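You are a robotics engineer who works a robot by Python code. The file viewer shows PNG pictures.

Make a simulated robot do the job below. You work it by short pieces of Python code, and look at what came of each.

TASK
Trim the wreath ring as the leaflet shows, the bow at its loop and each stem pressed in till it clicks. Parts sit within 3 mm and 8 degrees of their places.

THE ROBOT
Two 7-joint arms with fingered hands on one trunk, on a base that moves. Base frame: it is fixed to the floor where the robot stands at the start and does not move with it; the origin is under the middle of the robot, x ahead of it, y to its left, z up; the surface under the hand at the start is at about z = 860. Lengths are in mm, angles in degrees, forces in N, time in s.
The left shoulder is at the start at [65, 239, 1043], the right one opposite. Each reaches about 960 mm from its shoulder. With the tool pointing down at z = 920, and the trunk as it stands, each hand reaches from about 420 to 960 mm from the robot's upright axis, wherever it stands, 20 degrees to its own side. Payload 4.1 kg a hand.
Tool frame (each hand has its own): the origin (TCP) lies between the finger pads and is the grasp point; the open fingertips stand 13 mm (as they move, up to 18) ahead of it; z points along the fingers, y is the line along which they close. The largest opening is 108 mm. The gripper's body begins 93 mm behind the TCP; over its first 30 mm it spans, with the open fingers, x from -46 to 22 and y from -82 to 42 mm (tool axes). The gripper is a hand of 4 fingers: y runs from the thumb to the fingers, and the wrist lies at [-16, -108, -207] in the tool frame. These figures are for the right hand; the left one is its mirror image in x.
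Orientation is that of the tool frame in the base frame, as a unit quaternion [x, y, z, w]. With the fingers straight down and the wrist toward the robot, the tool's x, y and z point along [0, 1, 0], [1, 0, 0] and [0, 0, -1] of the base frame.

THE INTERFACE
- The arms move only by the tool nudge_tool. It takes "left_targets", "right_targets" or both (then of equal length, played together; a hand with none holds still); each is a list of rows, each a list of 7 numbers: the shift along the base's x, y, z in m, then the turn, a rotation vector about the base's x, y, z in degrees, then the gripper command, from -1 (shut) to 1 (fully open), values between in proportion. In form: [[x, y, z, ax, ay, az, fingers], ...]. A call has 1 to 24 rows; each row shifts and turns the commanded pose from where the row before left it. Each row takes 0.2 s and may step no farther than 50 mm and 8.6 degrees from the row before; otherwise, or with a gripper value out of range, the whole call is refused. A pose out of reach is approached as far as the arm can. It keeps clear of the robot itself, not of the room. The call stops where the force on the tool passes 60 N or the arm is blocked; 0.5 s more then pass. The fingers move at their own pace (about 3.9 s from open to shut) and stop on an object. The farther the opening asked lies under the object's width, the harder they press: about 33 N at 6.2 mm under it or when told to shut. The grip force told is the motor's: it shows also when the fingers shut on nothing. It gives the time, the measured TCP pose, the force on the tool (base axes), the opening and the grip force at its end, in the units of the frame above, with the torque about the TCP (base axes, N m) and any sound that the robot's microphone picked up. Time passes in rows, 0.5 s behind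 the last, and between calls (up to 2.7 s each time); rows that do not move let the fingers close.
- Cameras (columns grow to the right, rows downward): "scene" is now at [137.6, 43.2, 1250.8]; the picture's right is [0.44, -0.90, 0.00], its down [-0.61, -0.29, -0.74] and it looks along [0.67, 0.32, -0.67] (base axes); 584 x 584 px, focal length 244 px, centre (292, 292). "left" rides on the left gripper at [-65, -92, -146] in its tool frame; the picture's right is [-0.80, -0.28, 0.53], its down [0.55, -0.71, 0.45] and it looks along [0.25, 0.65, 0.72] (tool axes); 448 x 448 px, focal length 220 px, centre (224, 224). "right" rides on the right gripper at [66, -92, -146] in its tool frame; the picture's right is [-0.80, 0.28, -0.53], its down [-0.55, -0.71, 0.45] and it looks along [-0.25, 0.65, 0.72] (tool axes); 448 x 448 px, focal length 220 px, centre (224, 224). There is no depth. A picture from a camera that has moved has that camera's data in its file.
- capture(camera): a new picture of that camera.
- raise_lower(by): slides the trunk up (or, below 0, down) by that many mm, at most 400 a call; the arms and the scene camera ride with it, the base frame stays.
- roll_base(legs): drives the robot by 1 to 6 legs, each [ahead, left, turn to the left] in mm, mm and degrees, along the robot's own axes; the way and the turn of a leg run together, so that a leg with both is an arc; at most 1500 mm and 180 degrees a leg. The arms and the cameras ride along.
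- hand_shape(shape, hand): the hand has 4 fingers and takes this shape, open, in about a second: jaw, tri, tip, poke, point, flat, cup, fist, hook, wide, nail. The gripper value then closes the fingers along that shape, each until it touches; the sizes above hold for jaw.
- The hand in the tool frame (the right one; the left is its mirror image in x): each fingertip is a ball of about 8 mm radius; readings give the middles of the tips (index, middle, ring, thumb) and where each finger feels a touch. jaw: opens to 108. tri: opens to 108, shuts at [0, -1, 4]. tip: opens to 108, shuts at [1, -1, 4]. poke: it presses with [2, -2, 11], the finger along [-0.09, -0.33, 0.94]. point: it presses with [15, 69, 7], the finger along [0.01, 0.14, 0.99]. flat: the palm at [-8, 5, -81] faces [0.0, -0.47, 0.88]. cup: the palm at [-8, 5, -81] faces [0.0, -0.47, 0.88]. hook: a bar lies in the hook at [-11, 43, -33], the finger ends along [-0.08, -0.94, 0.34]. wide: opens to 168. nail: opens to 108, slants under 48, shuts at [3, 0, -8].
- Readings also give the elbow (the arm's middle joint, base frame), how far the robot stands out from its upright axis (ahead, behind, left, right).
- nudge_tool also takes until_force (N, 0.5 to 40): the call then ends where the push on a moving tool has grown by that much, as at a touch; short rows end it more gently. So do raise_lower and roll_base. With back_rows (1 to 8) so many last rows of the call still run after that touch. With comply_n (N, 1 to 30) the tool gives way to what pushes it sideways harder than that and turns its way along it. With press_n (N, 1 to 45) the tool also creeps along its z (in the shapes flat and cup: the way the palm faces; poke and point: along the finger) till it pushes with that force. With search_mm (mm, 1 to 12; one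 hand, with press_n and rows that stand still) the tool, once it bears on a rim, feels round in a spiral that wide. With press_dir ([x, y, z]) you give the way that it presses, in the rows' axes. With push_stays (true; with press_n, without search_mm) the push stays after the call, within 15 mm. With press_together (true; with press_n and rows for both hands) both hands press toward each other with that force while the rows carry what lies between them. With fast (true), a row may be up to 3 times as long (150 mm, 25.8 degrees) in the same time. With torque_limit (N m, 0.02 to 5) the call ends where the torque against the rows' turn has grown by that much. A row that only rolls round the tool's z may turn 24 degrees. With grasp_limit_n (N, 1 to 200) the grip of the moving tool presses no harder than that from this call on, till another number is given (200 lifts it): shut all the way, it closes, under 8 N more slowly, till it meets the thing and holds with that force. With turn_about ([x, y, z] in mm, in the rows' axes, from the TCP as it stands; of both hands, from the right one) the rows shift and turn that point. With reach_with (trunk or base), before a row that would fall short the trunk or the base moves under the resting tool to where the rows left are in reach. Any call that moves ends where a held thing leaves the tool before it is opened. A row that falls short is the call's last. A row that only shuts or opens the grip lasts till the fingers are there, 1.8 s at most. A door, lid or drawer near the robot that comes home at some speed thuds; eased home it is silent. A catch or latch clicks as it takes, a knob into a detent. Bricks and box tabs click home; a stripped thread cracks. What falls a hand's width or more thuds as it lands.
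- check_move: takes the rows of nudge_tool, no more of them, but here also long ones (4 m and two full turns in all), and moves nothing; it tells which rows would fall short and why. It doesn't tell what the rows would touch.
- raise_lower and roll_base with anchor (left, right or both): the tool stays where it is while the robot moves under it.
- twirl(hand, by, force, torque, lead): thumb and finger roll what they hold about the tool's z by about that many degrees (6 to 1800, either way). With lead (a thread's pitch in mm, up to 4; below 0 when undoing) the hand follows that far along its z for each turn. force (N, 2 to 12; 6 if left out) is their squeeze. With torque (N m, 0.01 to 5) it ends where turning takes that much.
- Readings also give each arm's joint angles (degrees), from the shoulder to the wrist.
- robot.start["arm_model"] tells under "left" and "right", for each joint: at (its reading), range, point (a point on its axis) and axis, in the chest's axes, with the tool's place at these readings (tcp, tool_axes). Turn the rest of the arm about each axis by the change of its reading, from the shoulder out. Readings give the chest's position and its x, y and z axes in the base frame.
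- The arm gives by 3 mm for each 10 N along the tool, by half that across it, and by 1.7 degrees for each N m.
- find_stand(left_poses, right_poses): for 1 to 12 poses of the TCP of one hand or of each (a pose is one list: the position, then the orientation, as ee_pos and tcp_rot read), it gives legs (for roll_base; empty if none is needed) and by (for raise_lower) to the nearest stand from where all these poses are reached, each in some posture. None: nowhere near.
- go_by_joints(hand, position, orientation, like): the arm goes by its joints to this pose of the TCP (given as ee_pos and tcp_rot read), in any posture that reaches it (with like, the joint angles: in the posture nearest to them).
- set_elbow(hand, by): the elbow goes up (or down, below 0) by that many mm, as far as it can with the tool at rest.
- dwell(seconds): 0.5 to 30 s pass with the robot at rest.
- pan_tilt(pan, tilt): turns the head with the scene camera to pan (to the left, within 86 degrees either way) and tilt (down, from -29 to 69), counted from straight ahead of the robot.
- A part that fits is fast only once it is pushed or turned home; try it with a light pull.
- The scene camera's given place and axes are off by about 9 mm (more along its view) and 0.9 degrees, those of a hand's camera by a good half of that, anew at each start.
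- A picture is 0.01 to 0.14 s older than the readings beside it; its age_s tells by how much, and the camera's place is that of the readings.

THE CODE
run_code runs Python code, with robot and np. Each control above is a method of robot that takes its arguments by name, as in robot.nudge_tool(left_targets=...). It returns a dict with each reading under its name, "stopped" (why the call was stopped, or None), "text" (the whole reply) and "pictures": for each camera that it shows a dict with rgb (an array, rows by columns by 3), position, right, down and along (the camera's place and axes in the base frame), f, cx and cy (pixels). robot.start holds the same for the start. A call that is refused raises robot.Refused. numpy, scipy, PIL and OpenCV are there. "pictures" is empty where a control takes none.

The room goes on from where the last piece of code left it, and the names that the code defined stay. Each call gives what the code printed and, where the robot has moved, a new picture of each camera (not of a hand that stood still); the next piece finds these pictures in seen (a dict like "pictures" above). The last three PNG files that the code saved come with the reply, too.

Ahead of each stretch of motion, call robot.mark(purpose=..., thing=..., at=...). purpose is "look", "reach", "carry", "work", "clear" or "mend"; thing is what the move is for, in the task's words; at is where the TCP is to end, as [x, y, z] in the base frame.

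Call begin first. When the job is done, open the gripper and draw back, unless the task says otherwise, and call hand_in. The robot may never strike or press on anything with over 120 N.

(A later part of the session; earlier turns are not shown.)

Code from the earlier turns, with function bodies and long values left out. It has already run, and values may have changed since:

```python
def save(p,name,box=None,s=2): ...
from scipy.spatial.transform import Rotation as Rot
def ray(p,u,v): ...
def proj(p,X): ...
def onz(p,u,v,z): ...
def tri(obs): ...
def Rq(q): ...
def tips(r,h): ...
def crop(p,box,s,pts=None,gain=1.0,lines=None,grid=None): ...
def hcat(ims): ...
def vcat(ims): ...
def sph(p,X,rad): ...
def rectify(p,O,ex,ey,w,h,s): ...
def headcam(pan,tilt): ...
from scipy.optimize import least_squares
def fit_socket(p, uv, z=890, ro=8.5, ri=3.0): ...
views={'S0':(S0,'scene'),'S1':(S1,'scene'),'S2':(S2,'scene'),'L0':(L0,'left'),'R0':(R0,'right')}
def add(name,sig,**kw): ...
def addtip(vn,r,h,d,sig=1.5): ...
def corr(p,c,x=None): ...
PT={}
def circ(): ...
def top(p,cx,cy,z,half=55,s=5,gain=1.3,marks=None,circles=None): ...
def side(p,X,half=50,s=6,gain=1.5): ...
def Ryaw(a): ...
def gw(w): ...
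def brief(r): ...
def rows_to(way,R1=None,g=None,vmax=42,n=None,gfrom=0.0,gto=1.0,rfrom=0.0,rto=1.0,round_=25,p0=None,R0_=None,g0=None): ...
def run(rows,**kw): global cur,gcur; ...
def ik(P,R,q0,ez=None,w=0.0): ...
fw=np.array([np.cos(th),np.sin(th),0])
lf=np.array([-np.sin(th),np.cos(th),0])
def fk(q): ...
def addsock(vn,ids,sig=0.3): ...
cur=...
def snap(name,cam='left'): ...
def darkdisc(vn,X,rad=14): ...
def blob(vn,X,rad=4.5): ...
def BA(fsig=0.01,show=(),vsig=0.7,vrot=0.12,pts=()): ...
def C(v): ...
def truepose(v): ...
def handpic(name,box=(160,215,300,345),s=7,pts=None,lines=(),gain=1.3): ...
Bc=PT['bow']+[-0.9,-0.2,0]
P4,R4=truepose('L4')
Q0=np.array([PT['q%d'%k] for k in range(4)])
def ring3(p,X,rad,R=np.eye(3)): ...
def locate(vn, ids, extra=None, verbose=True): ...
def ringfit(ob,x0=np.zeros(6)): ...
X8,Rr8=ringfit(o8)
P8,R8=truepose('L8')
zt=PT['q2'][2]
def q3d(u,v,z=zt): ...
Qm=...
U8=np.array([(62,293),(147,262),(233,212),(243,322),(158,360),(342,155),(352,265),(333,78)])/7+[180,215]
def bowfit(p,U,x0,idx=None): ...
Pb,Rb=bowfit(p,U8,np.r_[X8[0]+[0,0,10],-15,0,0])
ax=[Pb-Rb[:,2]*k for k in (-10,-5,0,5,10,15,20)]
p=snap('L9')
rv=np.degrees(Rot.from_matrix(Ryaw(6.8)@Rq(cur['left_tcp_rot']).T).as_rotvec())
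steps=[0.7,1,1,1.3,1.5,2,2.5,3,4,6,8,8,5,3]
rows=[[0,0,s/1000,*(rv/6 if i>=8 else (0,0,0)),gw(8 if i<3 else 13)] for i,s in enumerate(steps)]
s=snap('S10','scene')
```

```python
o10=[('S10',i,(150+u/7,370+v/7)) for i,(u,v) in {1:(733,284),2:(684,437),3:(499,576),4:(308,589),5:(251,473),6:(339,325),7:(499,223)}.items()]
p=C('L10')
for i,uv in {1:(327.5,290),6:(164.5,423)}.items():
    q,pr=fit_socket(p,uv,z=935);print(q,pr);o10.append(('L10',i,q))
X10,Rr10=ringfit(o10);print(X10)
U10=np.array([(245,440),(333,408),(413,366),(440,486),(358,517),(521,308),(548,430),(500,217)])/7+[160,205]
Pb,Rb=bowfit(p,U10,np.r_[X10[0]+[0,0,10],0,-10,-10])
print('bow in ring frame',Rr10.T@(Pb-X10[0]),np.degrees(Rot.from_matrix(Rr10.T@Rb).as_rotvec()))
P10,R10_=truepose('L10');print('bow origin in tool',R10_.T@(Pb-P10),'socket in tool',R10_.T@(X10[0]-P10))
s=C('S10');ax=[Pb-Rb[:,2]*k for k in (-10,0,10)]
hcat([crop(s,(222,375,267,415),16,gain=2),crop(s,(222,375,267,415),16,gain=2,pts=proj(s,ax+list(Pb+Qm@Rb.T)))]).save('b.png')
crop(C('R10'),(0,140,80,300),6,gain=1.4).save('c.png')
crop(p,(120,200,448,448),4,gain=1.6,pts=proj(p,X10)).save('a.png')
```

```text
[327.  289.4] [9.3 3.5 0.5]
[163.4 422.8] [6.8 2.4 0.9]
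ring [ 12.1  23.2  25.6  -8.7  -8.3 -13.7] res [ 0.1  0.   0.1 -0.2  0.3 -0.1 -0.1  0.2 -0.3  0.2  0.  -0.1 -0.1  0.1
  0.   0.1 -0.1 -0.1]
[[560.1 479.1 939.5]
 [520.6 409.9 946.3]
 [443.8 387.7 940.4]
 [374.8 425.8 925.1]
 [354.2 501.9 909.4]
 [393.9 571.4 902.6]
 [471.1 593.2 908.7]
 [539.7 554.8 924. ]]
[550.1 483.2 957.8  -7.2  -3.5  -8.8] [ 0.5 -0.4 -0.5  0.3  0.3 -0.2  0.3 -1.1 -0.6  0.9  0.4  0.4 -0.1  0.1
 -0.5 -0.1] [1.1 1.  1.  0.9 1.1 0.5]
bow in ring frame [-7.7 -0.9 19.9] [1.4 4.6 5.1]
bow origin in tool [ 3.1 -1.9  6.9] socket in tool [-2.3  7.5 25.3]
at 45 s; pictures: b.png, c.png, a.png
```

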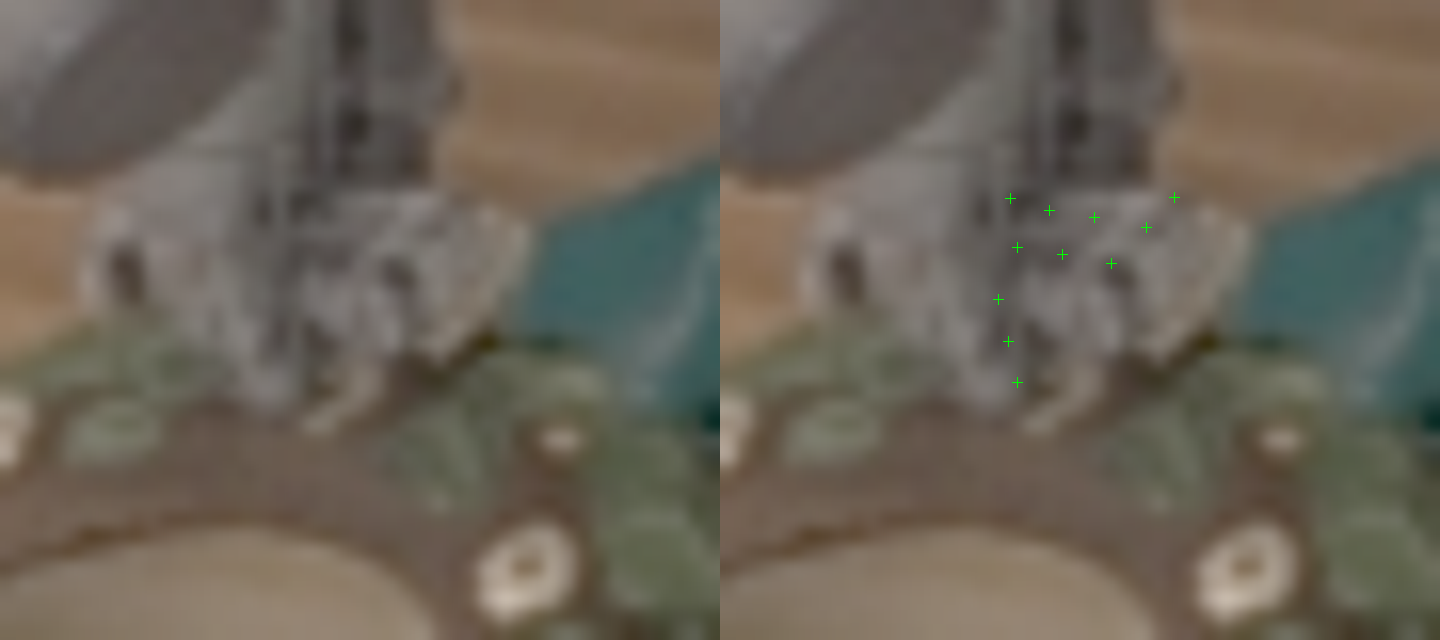

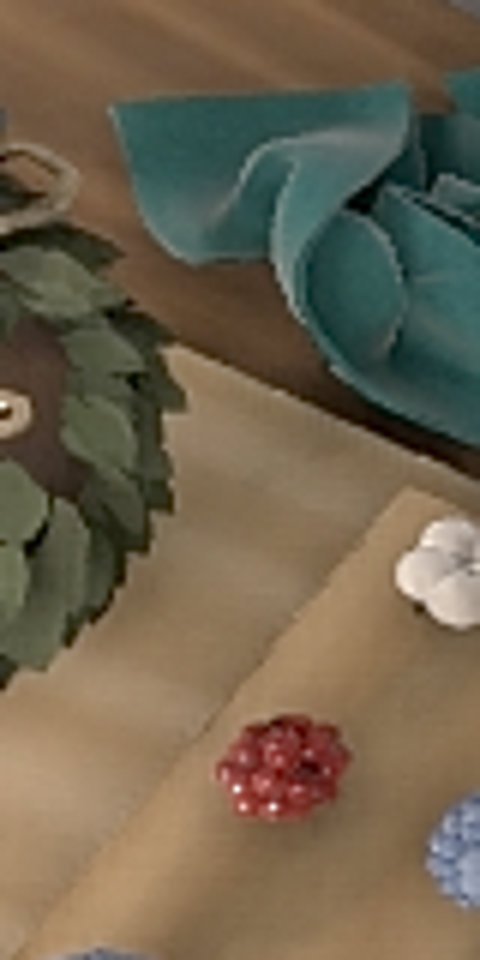

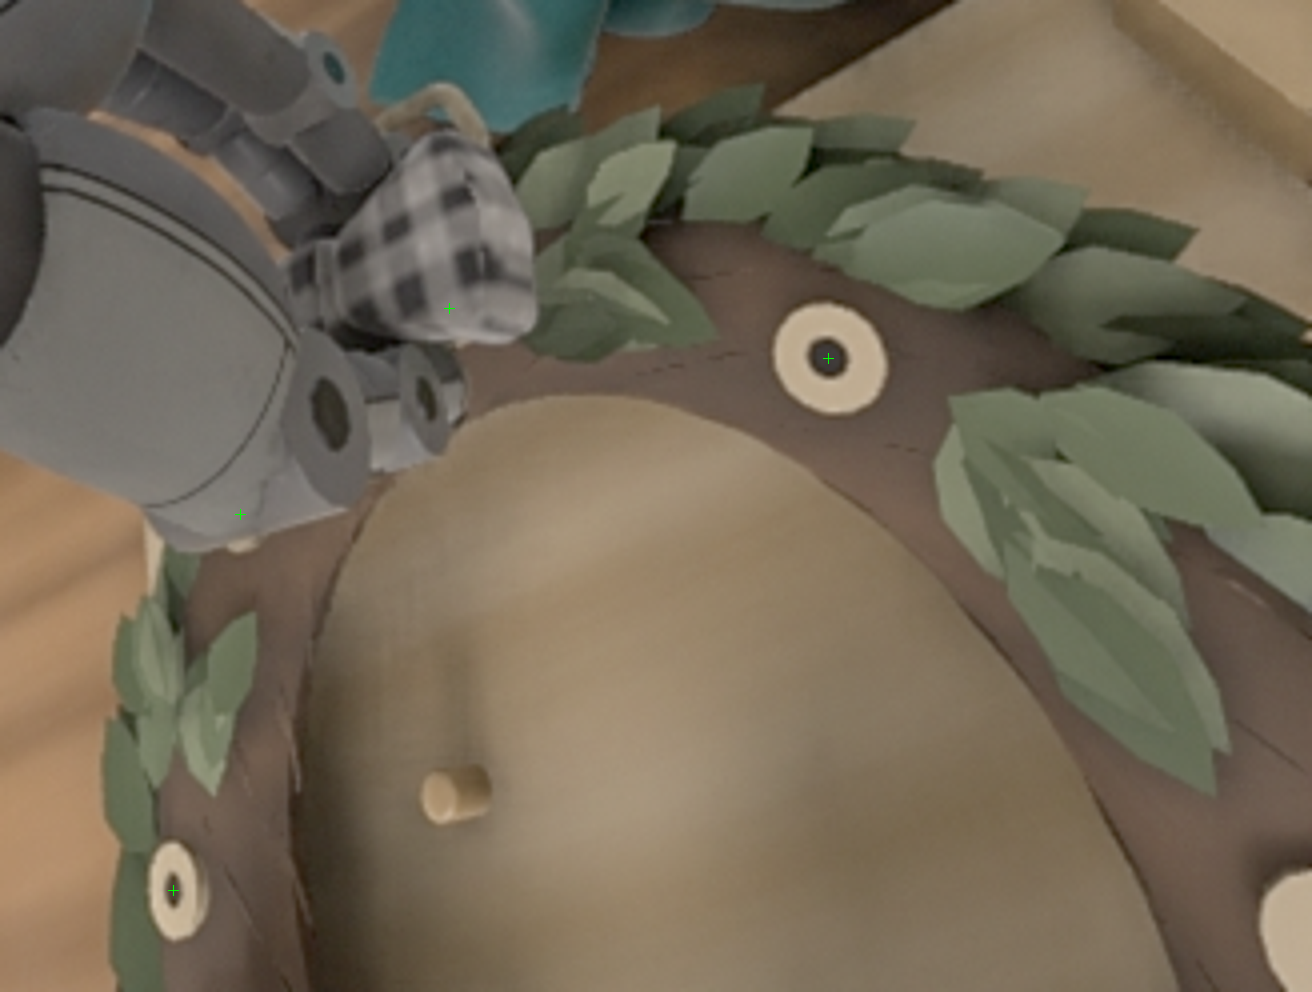

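```python
def hexpts(x):
    a,b,r,ph=x;u=fw*np.cos(np.radians(ph))+np.array([0,0,1])*np.sin(np.radians(ph));c=fw*a+[0,0,b]
    return np.array([c-u*r*np.cos(t)+lf*r*np.sin(t) for t in np.radians(np.arange(0,361,60))])
ob=[('L0',1,(235+170/16,220+403/16)),('L0',2,(235+168/16,220+285/16)),('L0',3,(235+300/16,220+190/16)),('L0',4,(235+388/16,220+230/16)),('L0',5,(235+398/16,220+385/16)),
('S2',2,(40+962/6,370+140/6)),('S2',3,(40+992/6,370+118/6)),('S2',4,(40+1030/6,370+122/6)),('S2',5,(40+1030/6,370+145/6))]
print([tri([(C('L0'),235+a/16,220+b/16),(C('S2'),40+c/6,370+d/6)]) for a,b,c,d in [(170,403,962,140),(168,285,992,118),(300,190,1030,122),(388,230,1030,145),(398,385,990,177),(318,455,960,175)]])
LP=np.array([tri([(C('L0'),235+a/16,220+b/16),(C('S2'),40+c/6,370+d/6)])[0] for a,b,c,d in [(318,455,960,175),(170,403,962,140),(168,285,992,118),(300,190,1030,122),(388,230,1030,145),(398,385,990,177)]])-PT['s0']
print(LP@np.stack([fw,lf,[0,0,1]],1))
W=X10[0]+LP@Rr10.T;print('in tool now',(W-P10)@R10_);print('in tool L8',(X8[0]+LP@Rr8.T-P8)@R8)
hcat([crop(C('R1'),(0,165,30,205),14,gain=1.4,lines=[proj(C('R1'),PT['s0']+LP)]),crop(C('R10'),(0,155,30,195),14,gain=1.4,lines=[proj(C('R10'),W)]),crop(C('L10'),(190,210,270,290),7,gain=1.8,lines=[proj(C('L10'),W)])]).save('a.png')
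p=snap('L11');hcat([crop(C('L10'),(160,205,360,355),4,gain=2),crop(p,(160,205,360,355),4,gain=2)]).save('c.png')
```

```text
[(array([587. , 504. , 893.6]), [0.1, 0.1]), (array([598.7, 496.2, 899.5]), [0.2, 0.2]), (array([597.8, 473.8, 903.3]), [0.1, 0.1]), (array([588.2, 466.6, 899.5]), [0.5, 0.5]), (array([572.4, 476. , 891.8]), [0.4, 0.4]), (array([569.4, 489.5, 891.6]), [0.0, 0.0])]
[[ 21.4   7.4  -7.3]
 [ 40.6  19.8  -5.3]
 [ 51.3  10.6   0.6]
 [ 47.8 -11.5   4.4]
 [ 37.3 -17.6   0.6]
 [ 22.8  -6.4  -7.1]]
in tool now [[ -1.4  30.7  30.5]
 [  6.5  52.1  27.8]
 [ -3.6  59.5  19.1]
 [-23.3  50.3  12.5]
 [-27.4  39.1  16.8]
 [-14.8  28.6  28.1]]
in tool L8 [[  1.5  26.5  24.7]
 [  9.5  47.9  25.3]
 [ -1.3  56.9  19.3]
 [-21.7  49.2  13. ]
 [-25.6  37.4  15.4]
 [-12.2  24.9  23.2]]
at 48 s; pictures: a.png, c.png
```

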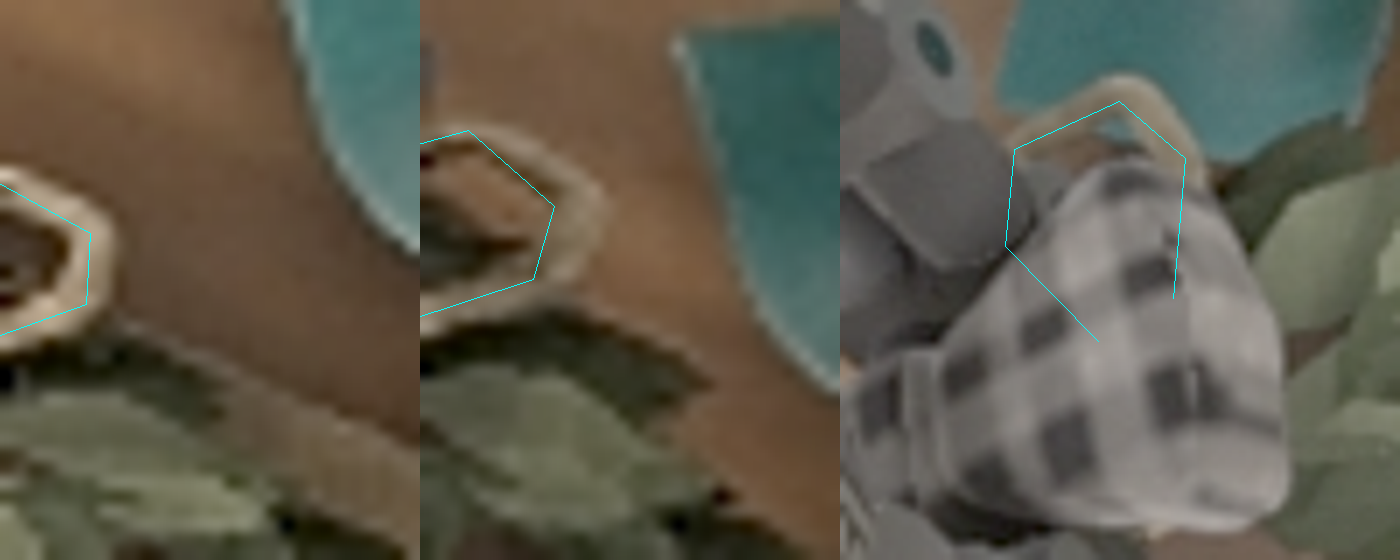

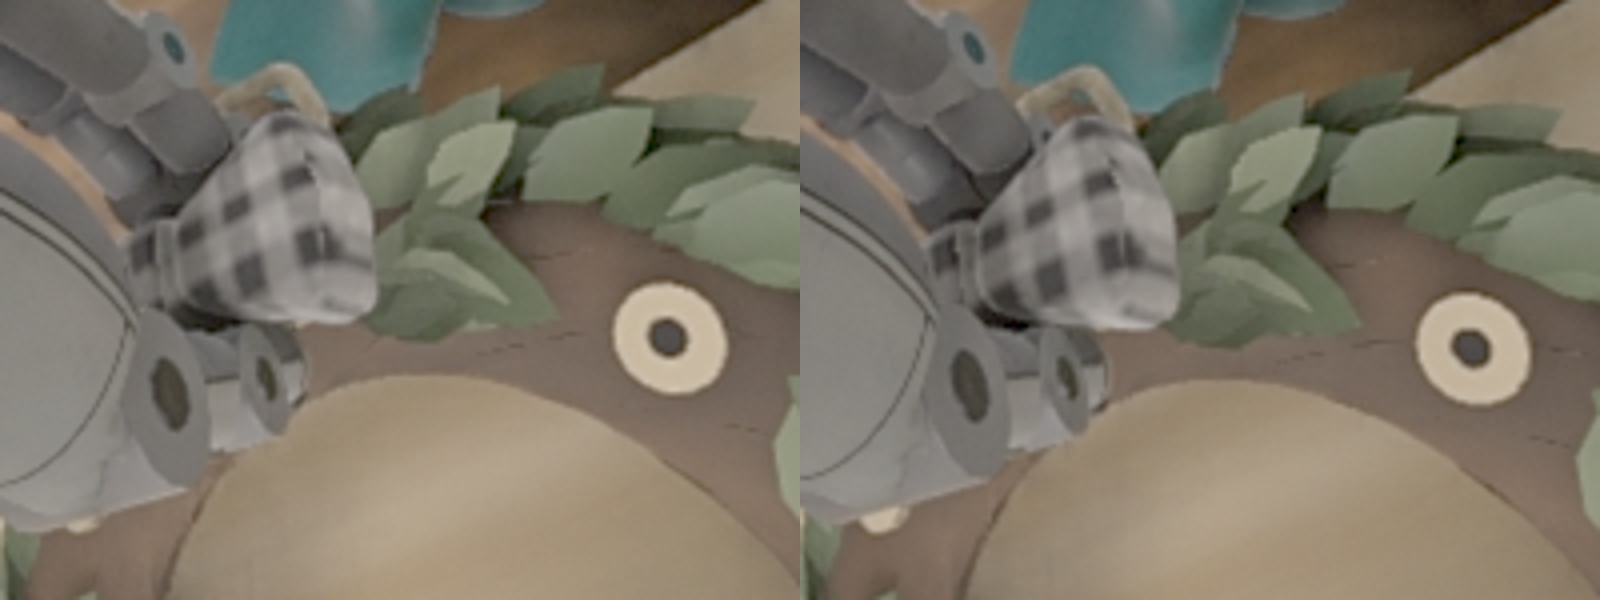

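```python
robot.mark(purpose="mend",thing="wreath ring",at=[543,478,928])
run(rows_to([[544,478,950],[543,478,928]],n=12)+[[0,0,0,0,0,0,gw(20)],[0,0,0,0,0,0,gw(26)]],until_force=8)
handpic('L12',(160,205,300,335),s=7,gain=2).save('a.png')
s=snap('S12','scene');rr=snap('R12','right');crop(s,(150,370,300,500),7,gain=1.6,grid=10).save('b.png')
```

```text
t 51.0 stop None pos [542.6, 478.4, 926.8] rot [0.08, -0.08, 6.97] F [0.5, -1.1, -0.2] M [0.02, 0.0, -0.03] w 25.6 gf 0.1
  tips [[-9.2, 21.5, 4.4], [9.5, 20.3, 3.5], [27.1, -7.3, -59.4], [0.7, -21.6, 2.7]] elbow [93.7, 550.2, 1122.9] q [41.8, 65.5, -41.3, 90.4, 51.8, -60.2, 41.1]
  >> left_mean force: [0.17, -0.02, 0.19]
  >> left joints allow a turn about the tool's z of: [80.0, -120.0]
at 51 s; pictures: scene, left, a.png, b.png
```

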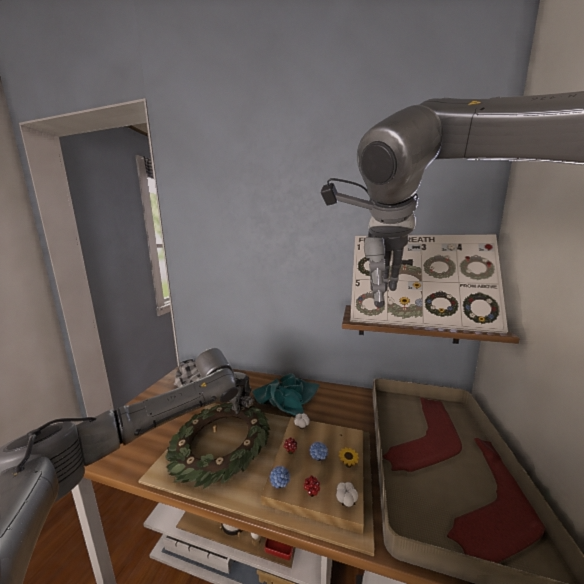

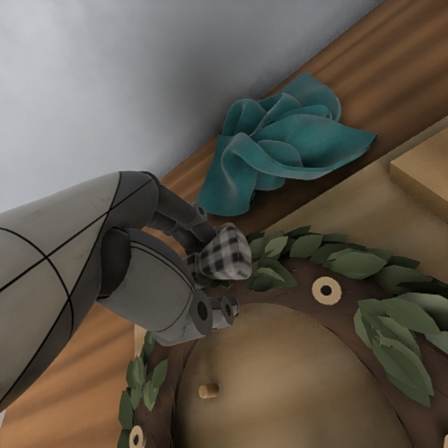

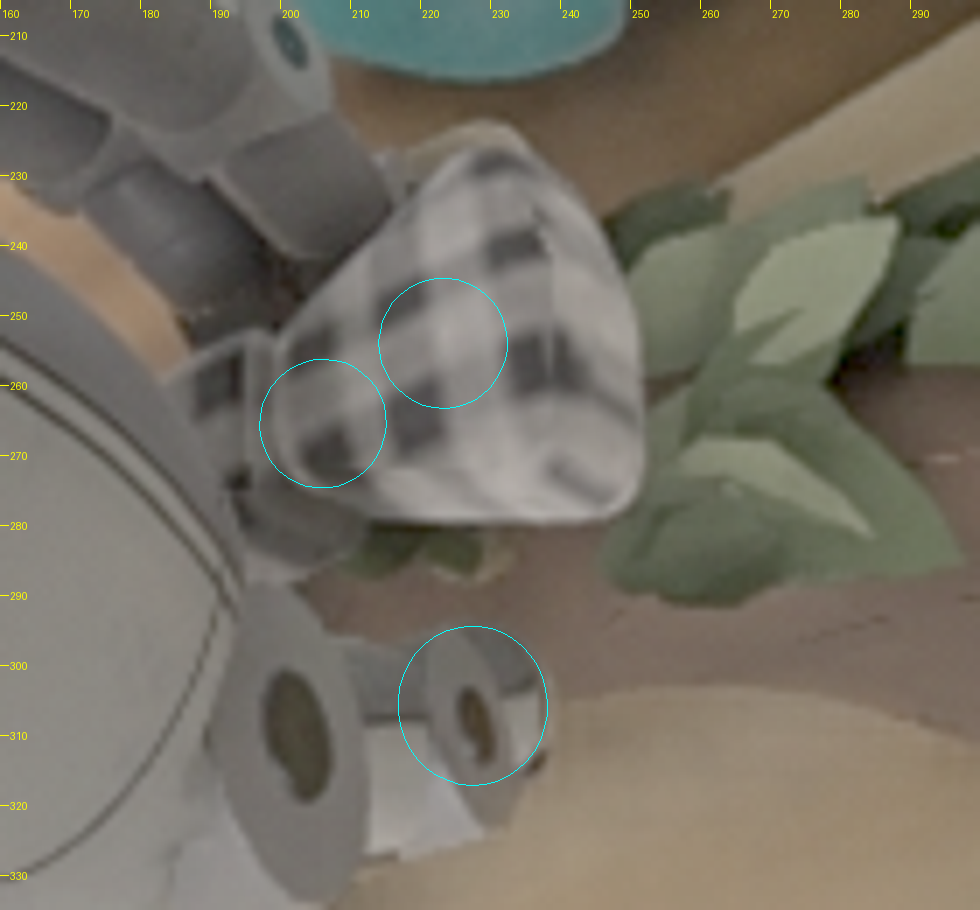

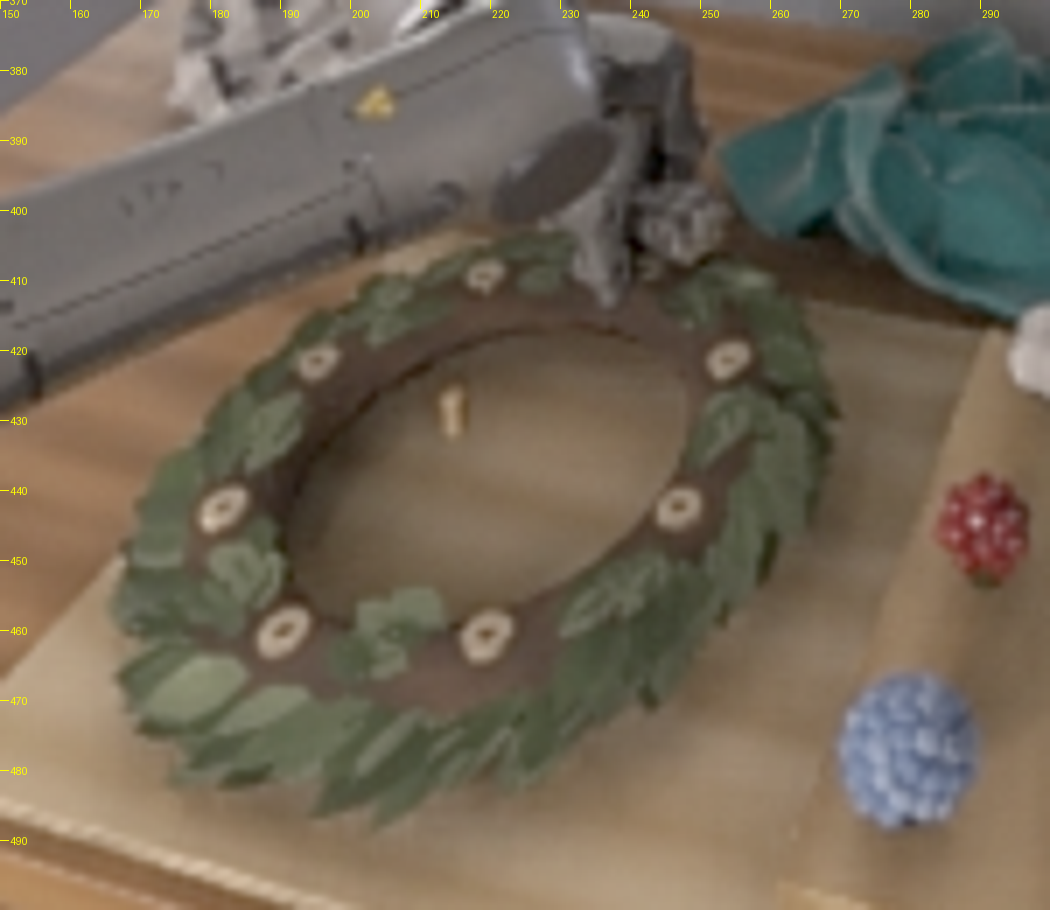

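```python
o12=[('S12',i,(150+u/7,370+v/7)) for i,(u,v) in {1:(728,359),2:(678,507),3:(487,635),4:(283,632),5:(224,508),6:(318,362),7:(484,274)}.items()]
p=C('L12')
for i,uv in {1:(326.5,290.5),6:(137,437.5)}.items():
    q,pr=fit_socket(p,uv,z=905);print(q,pr);o12.append(('L12',i,q))
X12,Rr12=ringfit(o12);print(X12)
U12=np.array([(218,383),(311,350),(402,298),(416,420),(326,455),(515,246),(530,362),(494,163)])/7+[160,205]
Pb,Rb=bowfit(p,U12,np.r_[X12[0]+[0,0,10],0,0,-10])
print('bow in ring frame',Rr12.T@(Pb-X12[0]),np.degrees(Rot.from_matrix(Rr12.T@Rb).as_rotvec()))
P12,R12_=truepose('L12');print('bow origin in tool',R12_.T@(Pb-P12),'socket in tool',R12_.T@(X12[0]-P12))
ax=[Pb-Rb[:,2]*k for k in (-10,0,10,15)]
hcat([crop(p,(190,262,245,302),14,gain=2.5,grid=5),crop(p,(190,262,245,302),14,gain=2.5,pts=proj(p,ax),lines=[ring3(p,X12[0],8.8,Rr12),ring3(p,Pb,6.3,Rb)],grid=5)]).save('a.png')
s=C('S12');hcat([crop(s,(222,385,267,425),16,gain=2),crop(s,(222,385,267,425),16,gain=2,pts=proj(s,ax+list(Pb+Qm@Rb.T)))]).save('b.png')
```

```text
[326.1 290.5] [9.4 3.5 0.5]
[136.1 439.7] [8.1 2.9 0.8]
ring [ -1.4  22.2  10.1  -4.1  -2.3 -13. ] res [-0.1 -0.1 -0.   0.2 -0.  -0.  -0.1  0.  -0.4 -0.2 -0.2 -0.1 -0.1 -0.1
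  0.  -0.1  0.1  0. ]
[[547.7 478.2 913.1]
 [509.2 408.1 917.3]
 [432.4 385.6 916.6]
 [362.1 423.9 911.4]
 [339.7 500.8 904.8]
 [378.2 571.2 900.7]
 [455.5 593.4 901.5]
 [525.5 554.7 906.6]]
[540.1 480.3 930.5  -3.8   3.   -8.6] [ 0.6 -0.5 -0.5  0.1 -0.3  0.8  0.4 -1.1 -0.4  0.7  0.   0.2  0.2  0.
  0.  -0.2] [1.  0.8 0.9 0.8 1.  0.5]
bow in ring frame [-7.  -0.8 17.7] [-0.2  5.1  4.6]
bow origin in tool [ 2.1 -2.2 -3.7] socket in tool [-0.9  5.  13.7]
at 51 s; pictures: a.png, b.png
```

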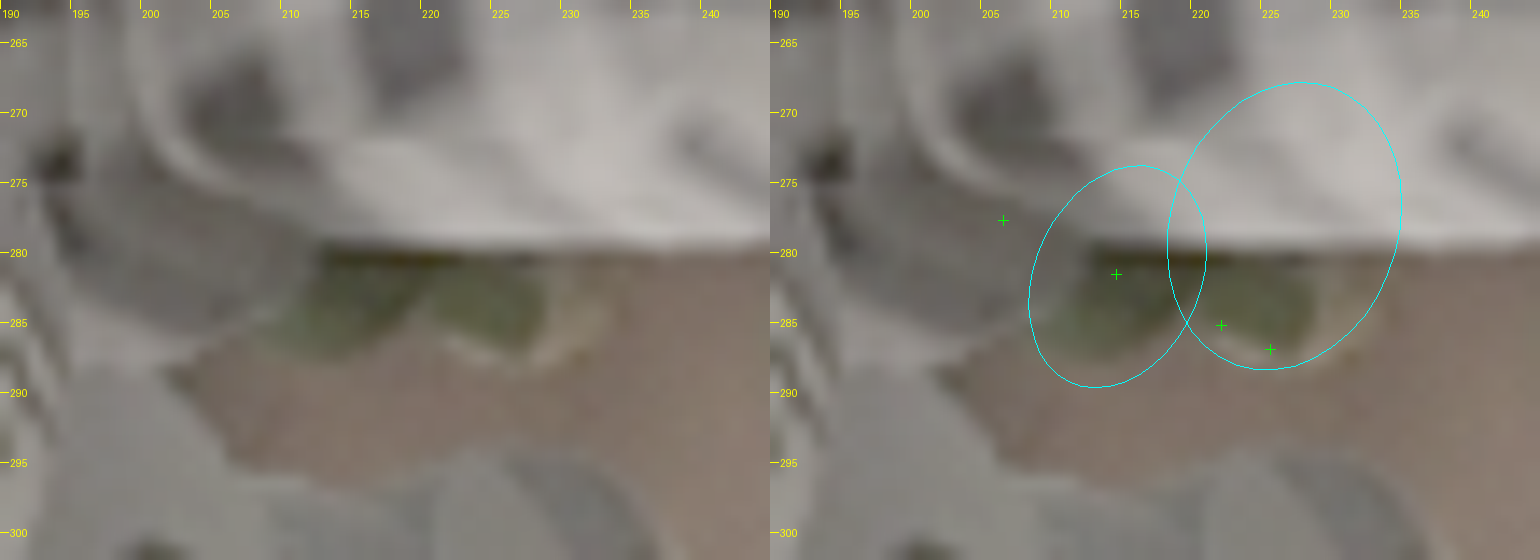

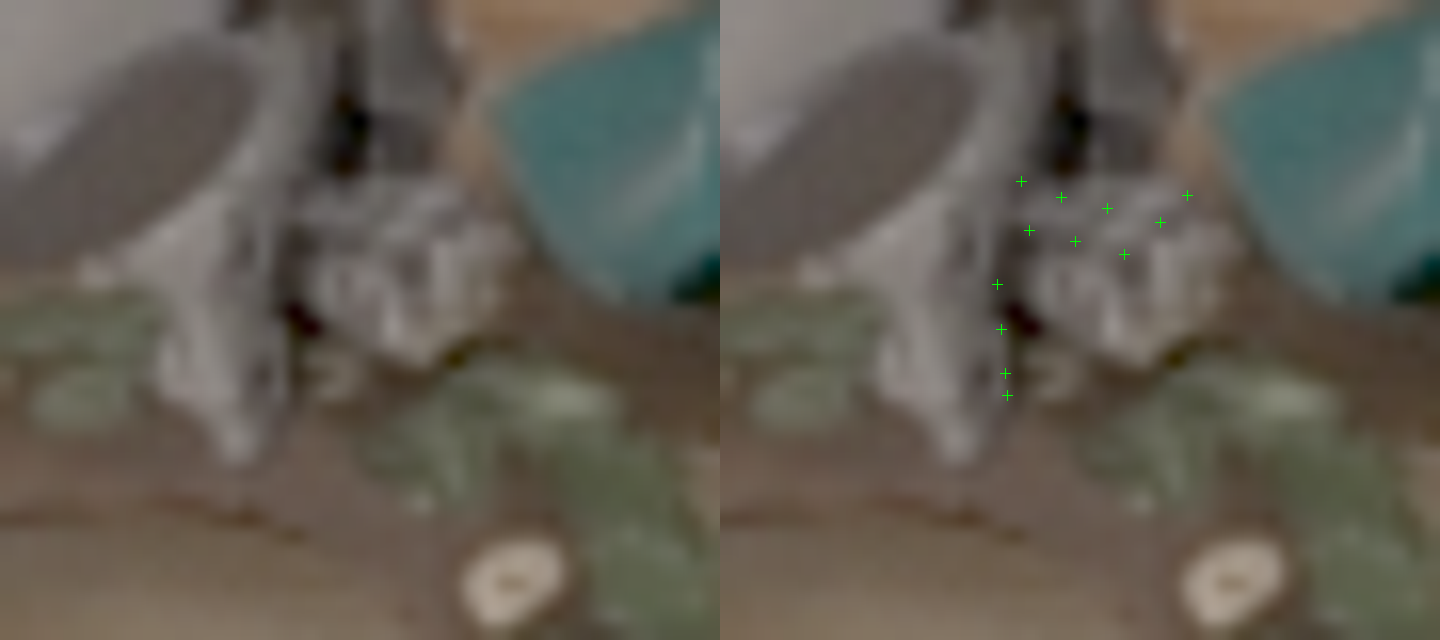

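```python
g5=X12[5].copy()
robot.mark(purpose="mend",thing="wreath ring",at=[378,571,889])
P=np.array(cur['left_ee_pos'])
rows=[[0,0,0.001,0,0,0,gw(45)],[0,0,0.002,0,0,0,gw(50)],[0,0,0.005,0,0,0,gw(55)]]
rows+=rows_to([P+[0,0,68],[g5[0],g5[1],985],[g5[0],g5[1],930]],Ryaw(-51.3),gw(88),p0=P+[0,0,8],g0=gw(60),rfrom=0.2,rto=0.9,gto=0.6,round_=25,n=17)
print(robot.check_move(left_targets=rows)['text'][:300])
run(rows)
p=snap('L13');s=snap('S13','scene');T=tips(cur,'left');print(T)
crop(p,(120,130,448,400),4,gain=1.6,pts=proj(p,X12),lines=[sph(p,t-[0,0,41],8) for t in T[[0,1,3]]]).save('a.png')
crop(s,(215,385,270,430),16,gain=2,grid=10).save('b.png')
```

```text
every row is in reach
left fingertips at the last pose, as now bent (base frame): [[385.0, 548.0, 927.0], [399.0, 560.0, 927.0], [396.0, 593.0, 991.0], [367.0, 588.0, 928.0]]
t 55.6 stop None pos [378.9, 570.6, 930.6] rot [-0.08, 0.25, -51.21] F [0.2, 1.1, 0.6] M [-0.03, 0.01, -0.01] w 91.0 gf 0.0
  tips [[-8.7, 51.0, 5.1], [8.8, 50.9, 4.9], [27.1, -7.3, -59.4], [6.3, -52.1, 2.9]] elbow [-14.2, 607.5, 1180.3] q [23.3, 83.4, -23.0, 86.9, 113.3, -64.0, -51.9]
  >> left joints allow a turn about the tool's z of: [130.0, -200.0]
[[404.  525.4 925.4]
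 [417.6 536.4 925.5]
 [395.7 593.2 989.9]
 [351.2 615.2 927.8]]
at 56 s; pictures: scene, left, a.png, b.png
```

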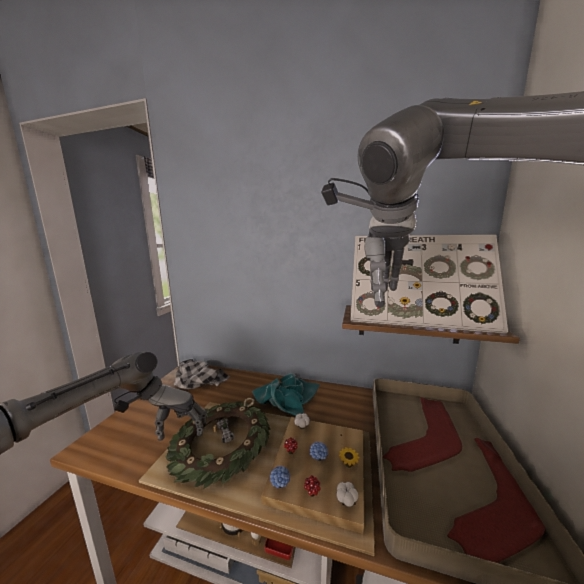

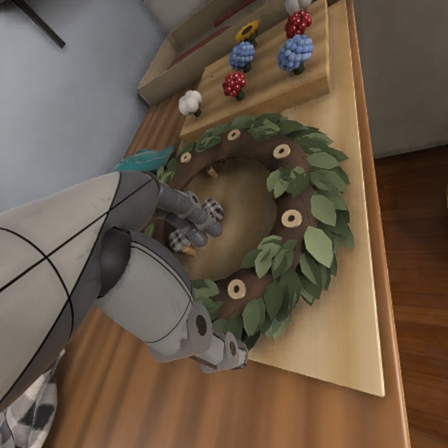

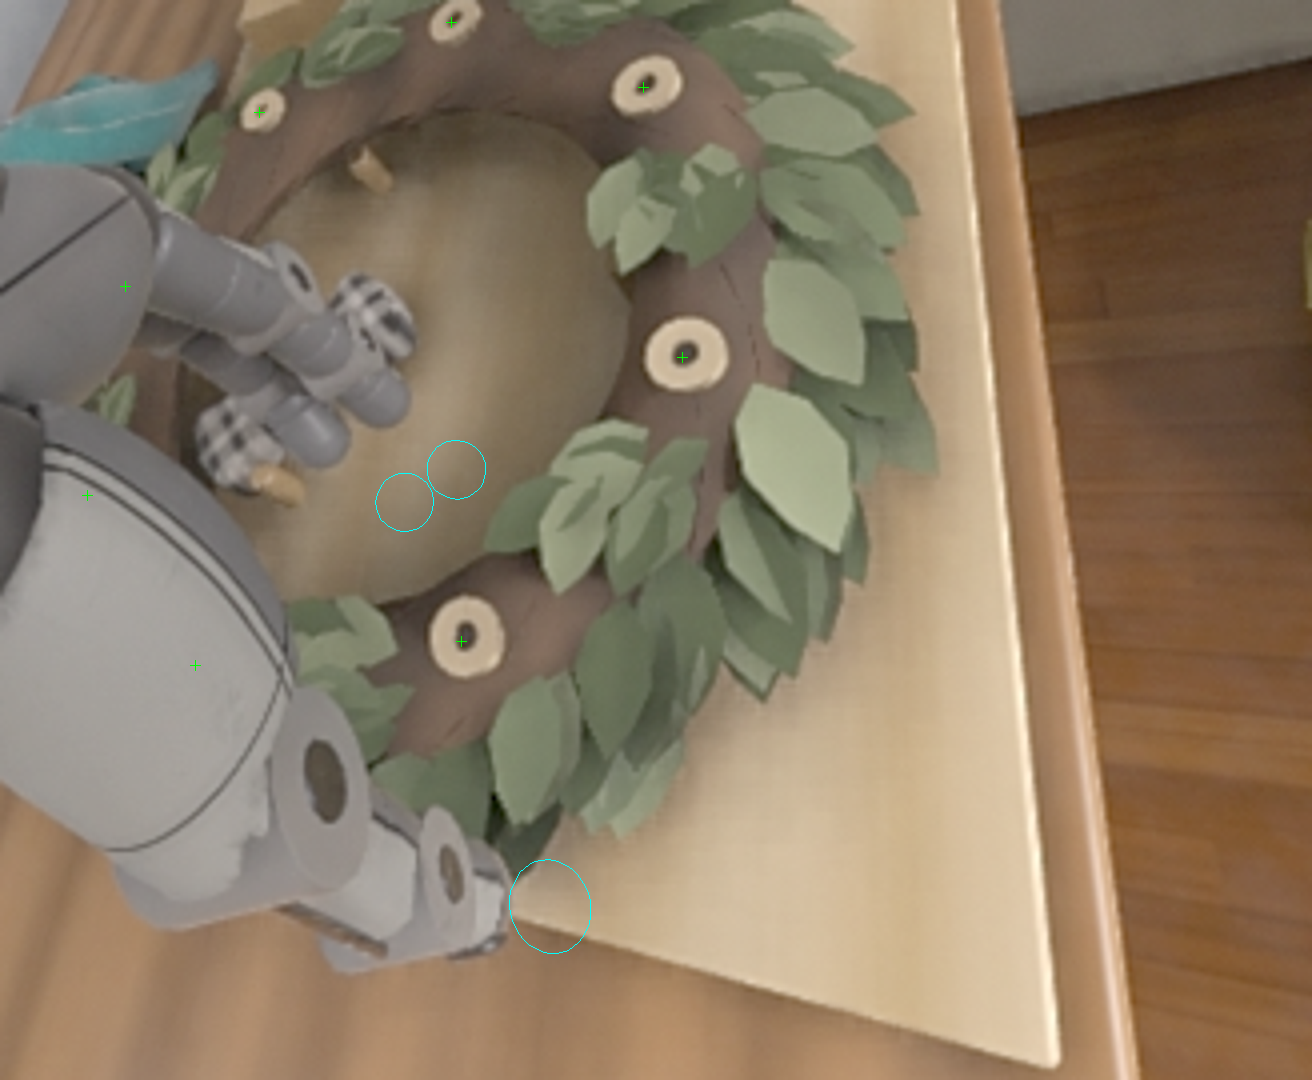

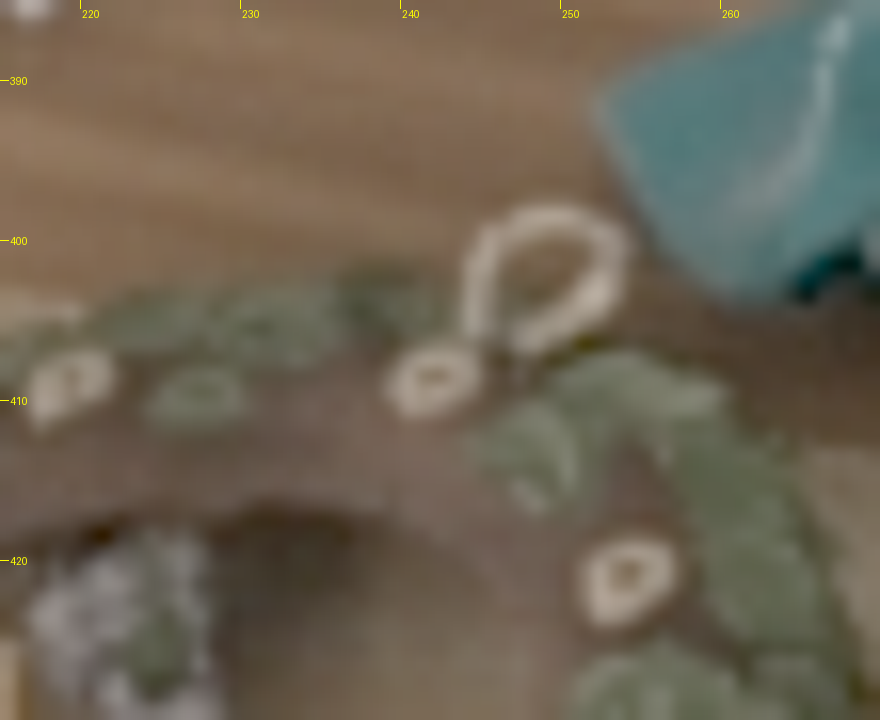

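```python
print(cur['text'][-400:])
rr=snap('R13','right')
hcat([crop(C('S13'),(200,405,250,455),15,gain=2,grid=10),crop(C('L13'),(160,190,240,270),9,gain=2,grid=10)]).save('a.png')
crop(C('L13'),(170,0,335,130),8,gain=1.5,grid=10).save('b.png')
```

```text
81.7, 86.4, -122.6]
right_elbow: [183.7, -245.1, 1507.8]
left joints allow a turn about the tool's z of: [130.0, -200.0]
trunk travel left (down, up): [-719.0, 221.0]
robot x, y, heading: [-188.1, 2.9, -0.0]
stands out: [694.0, 289.0, 718.0, 318.0]
chest position: [-184.7, 3.3, 1212.4]
chest axes: [[1.0, -0.0003, -0.0038], [0.0003, 1.0, -0.0025], [0.0038, 0.0025, 1.0]]
head pan, tilt: [21.9, 12.1]
at 56 s; pictures: a.png, b.png
```

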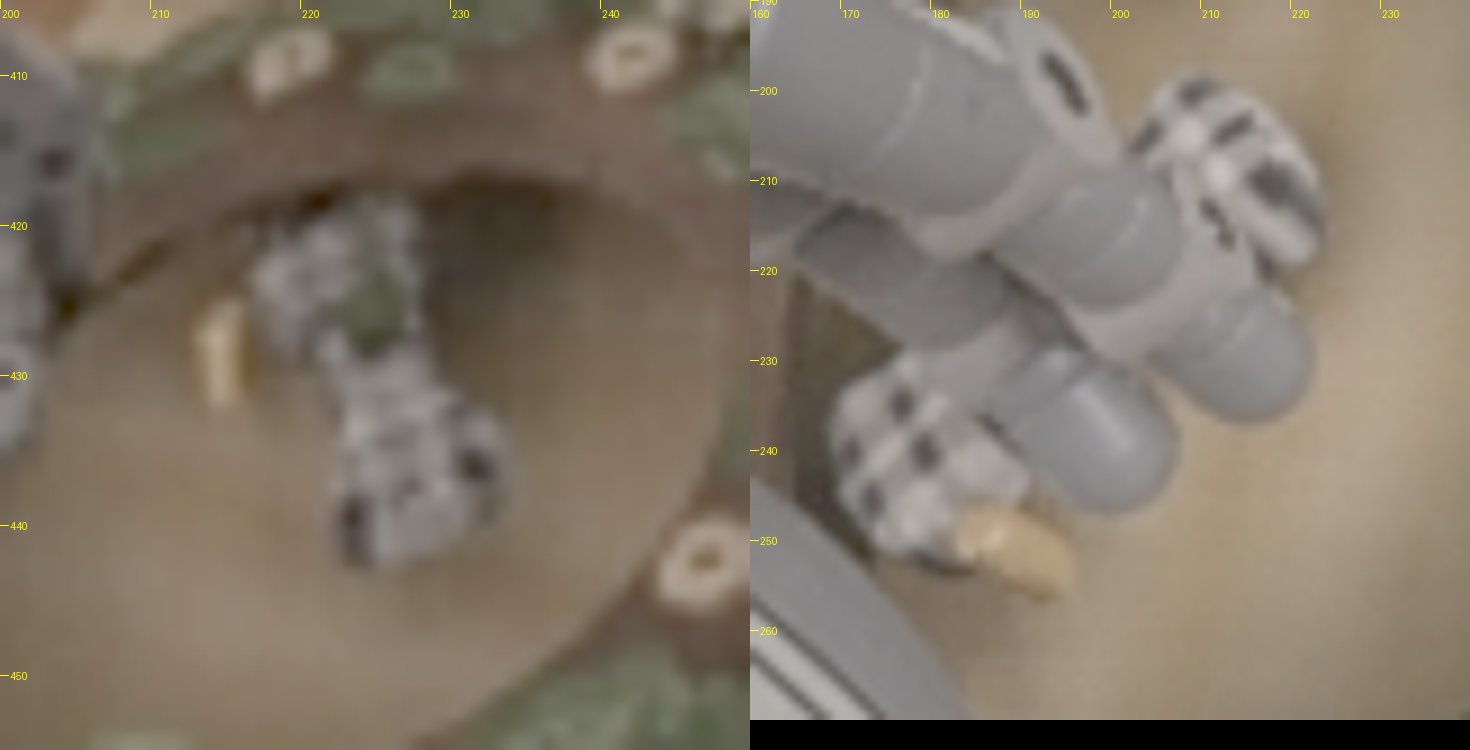

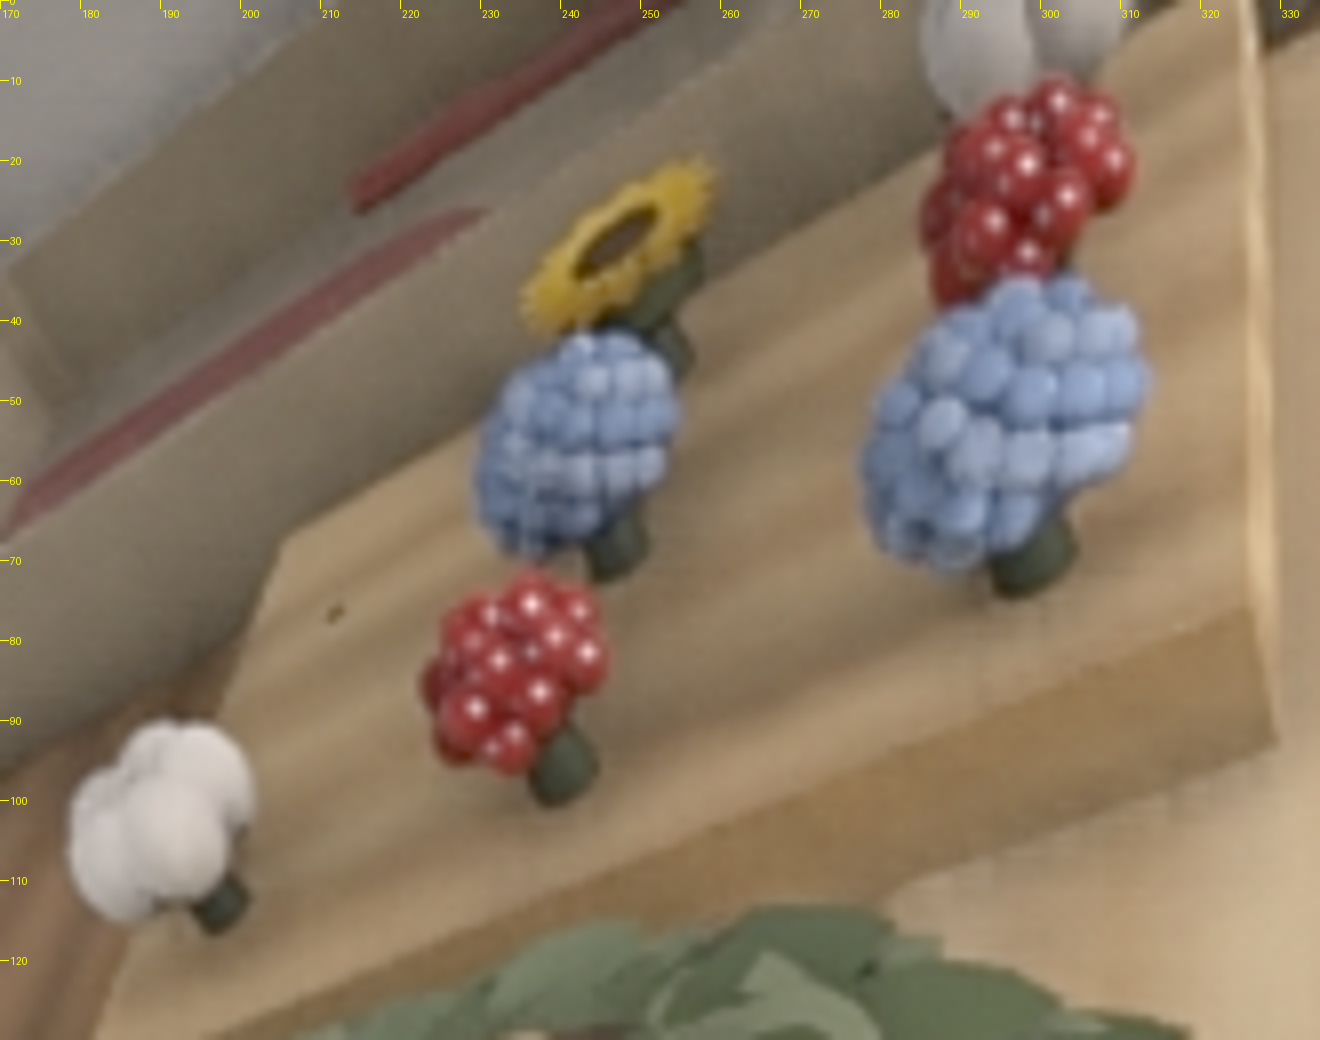

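```python
def lum(v,box,s,lo,hi,pts=None,lines=None):
    a=np.asarray(views[v][0]['rgb']).astype(float)@[.3,.59,.11];a=np.clip((a-lo)/(hi-lo),0,1)*255
    return crop(np.stack([a]*3,-1),box,s,pts=pts,lines=lines,grid=5)
box=(226,276,258,304)
vcat([hcat([lum(v,box,13,10,110) for v in ['L4','L5','L6','L7']]),hcat([crop(C(v),box,13,gain=2) for v in ['L4','L5','L6','L7']])]).save('a.png')
hcat([lum('L8',(200,268,240,296),14,5,70),lum('L9',(200,268,240,296),14,5,70),lum('L12',(200,268,240,296),14,5,70)]).save('b.png')
for v in ['L4','L5','L6','L7']:
    Pv,Rv=truepose(v);Qs=Pv+(Q0-P4)@R4@Rv.T;print(v,[blob(v,q).round(1).tolist() for q in Qs])
s=C('S13')
for n,(u,v),z in [('collar',(375,330),888),('near L',(350,530),880),('near R',(490,460),880),('far L',(265,280),880),('far R',(410,225),880)]:
    print(n,onz(s,200+u/15,405+v/15,z))
hcat([top(s,475,490,880,half=70,s=5),top(C('L13'),475,490,880,half=70,s=5)]).save('c.png')
print(onz(C('S3'),0,536,0),onz(C('S3'),60,490,0))
```

```text
L4 [[214.6, 269.3], [226.7, 263.0], [238.4, 255.0], [245.2, 268.3]]
L5 [[214.4, 270.1], [226.4, 263.5], [238.2, 255.4], [245.0, 268.6]]
L6 [[214.6, 270.3], [226.8, 263.8], [238.7, 255.9], [245.3, 269.3]]
L7 [[214.6, 270.1], [226.2, 263.6], [238.5, 255.8], [245.1, 269.2]]
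collar [482.5 500.3 888. ]
near L [444.2 478.3 880. ]
near R [469.2 462.5 880. ]
far L [492.8 537.8 880. ]
far R [517.9 518.2 880. ]
[ 258.3 1802.5    0. ] [ 507.7 1802.8    0. ]
at 56 s; pictures: a.png, b.png, c.png
```

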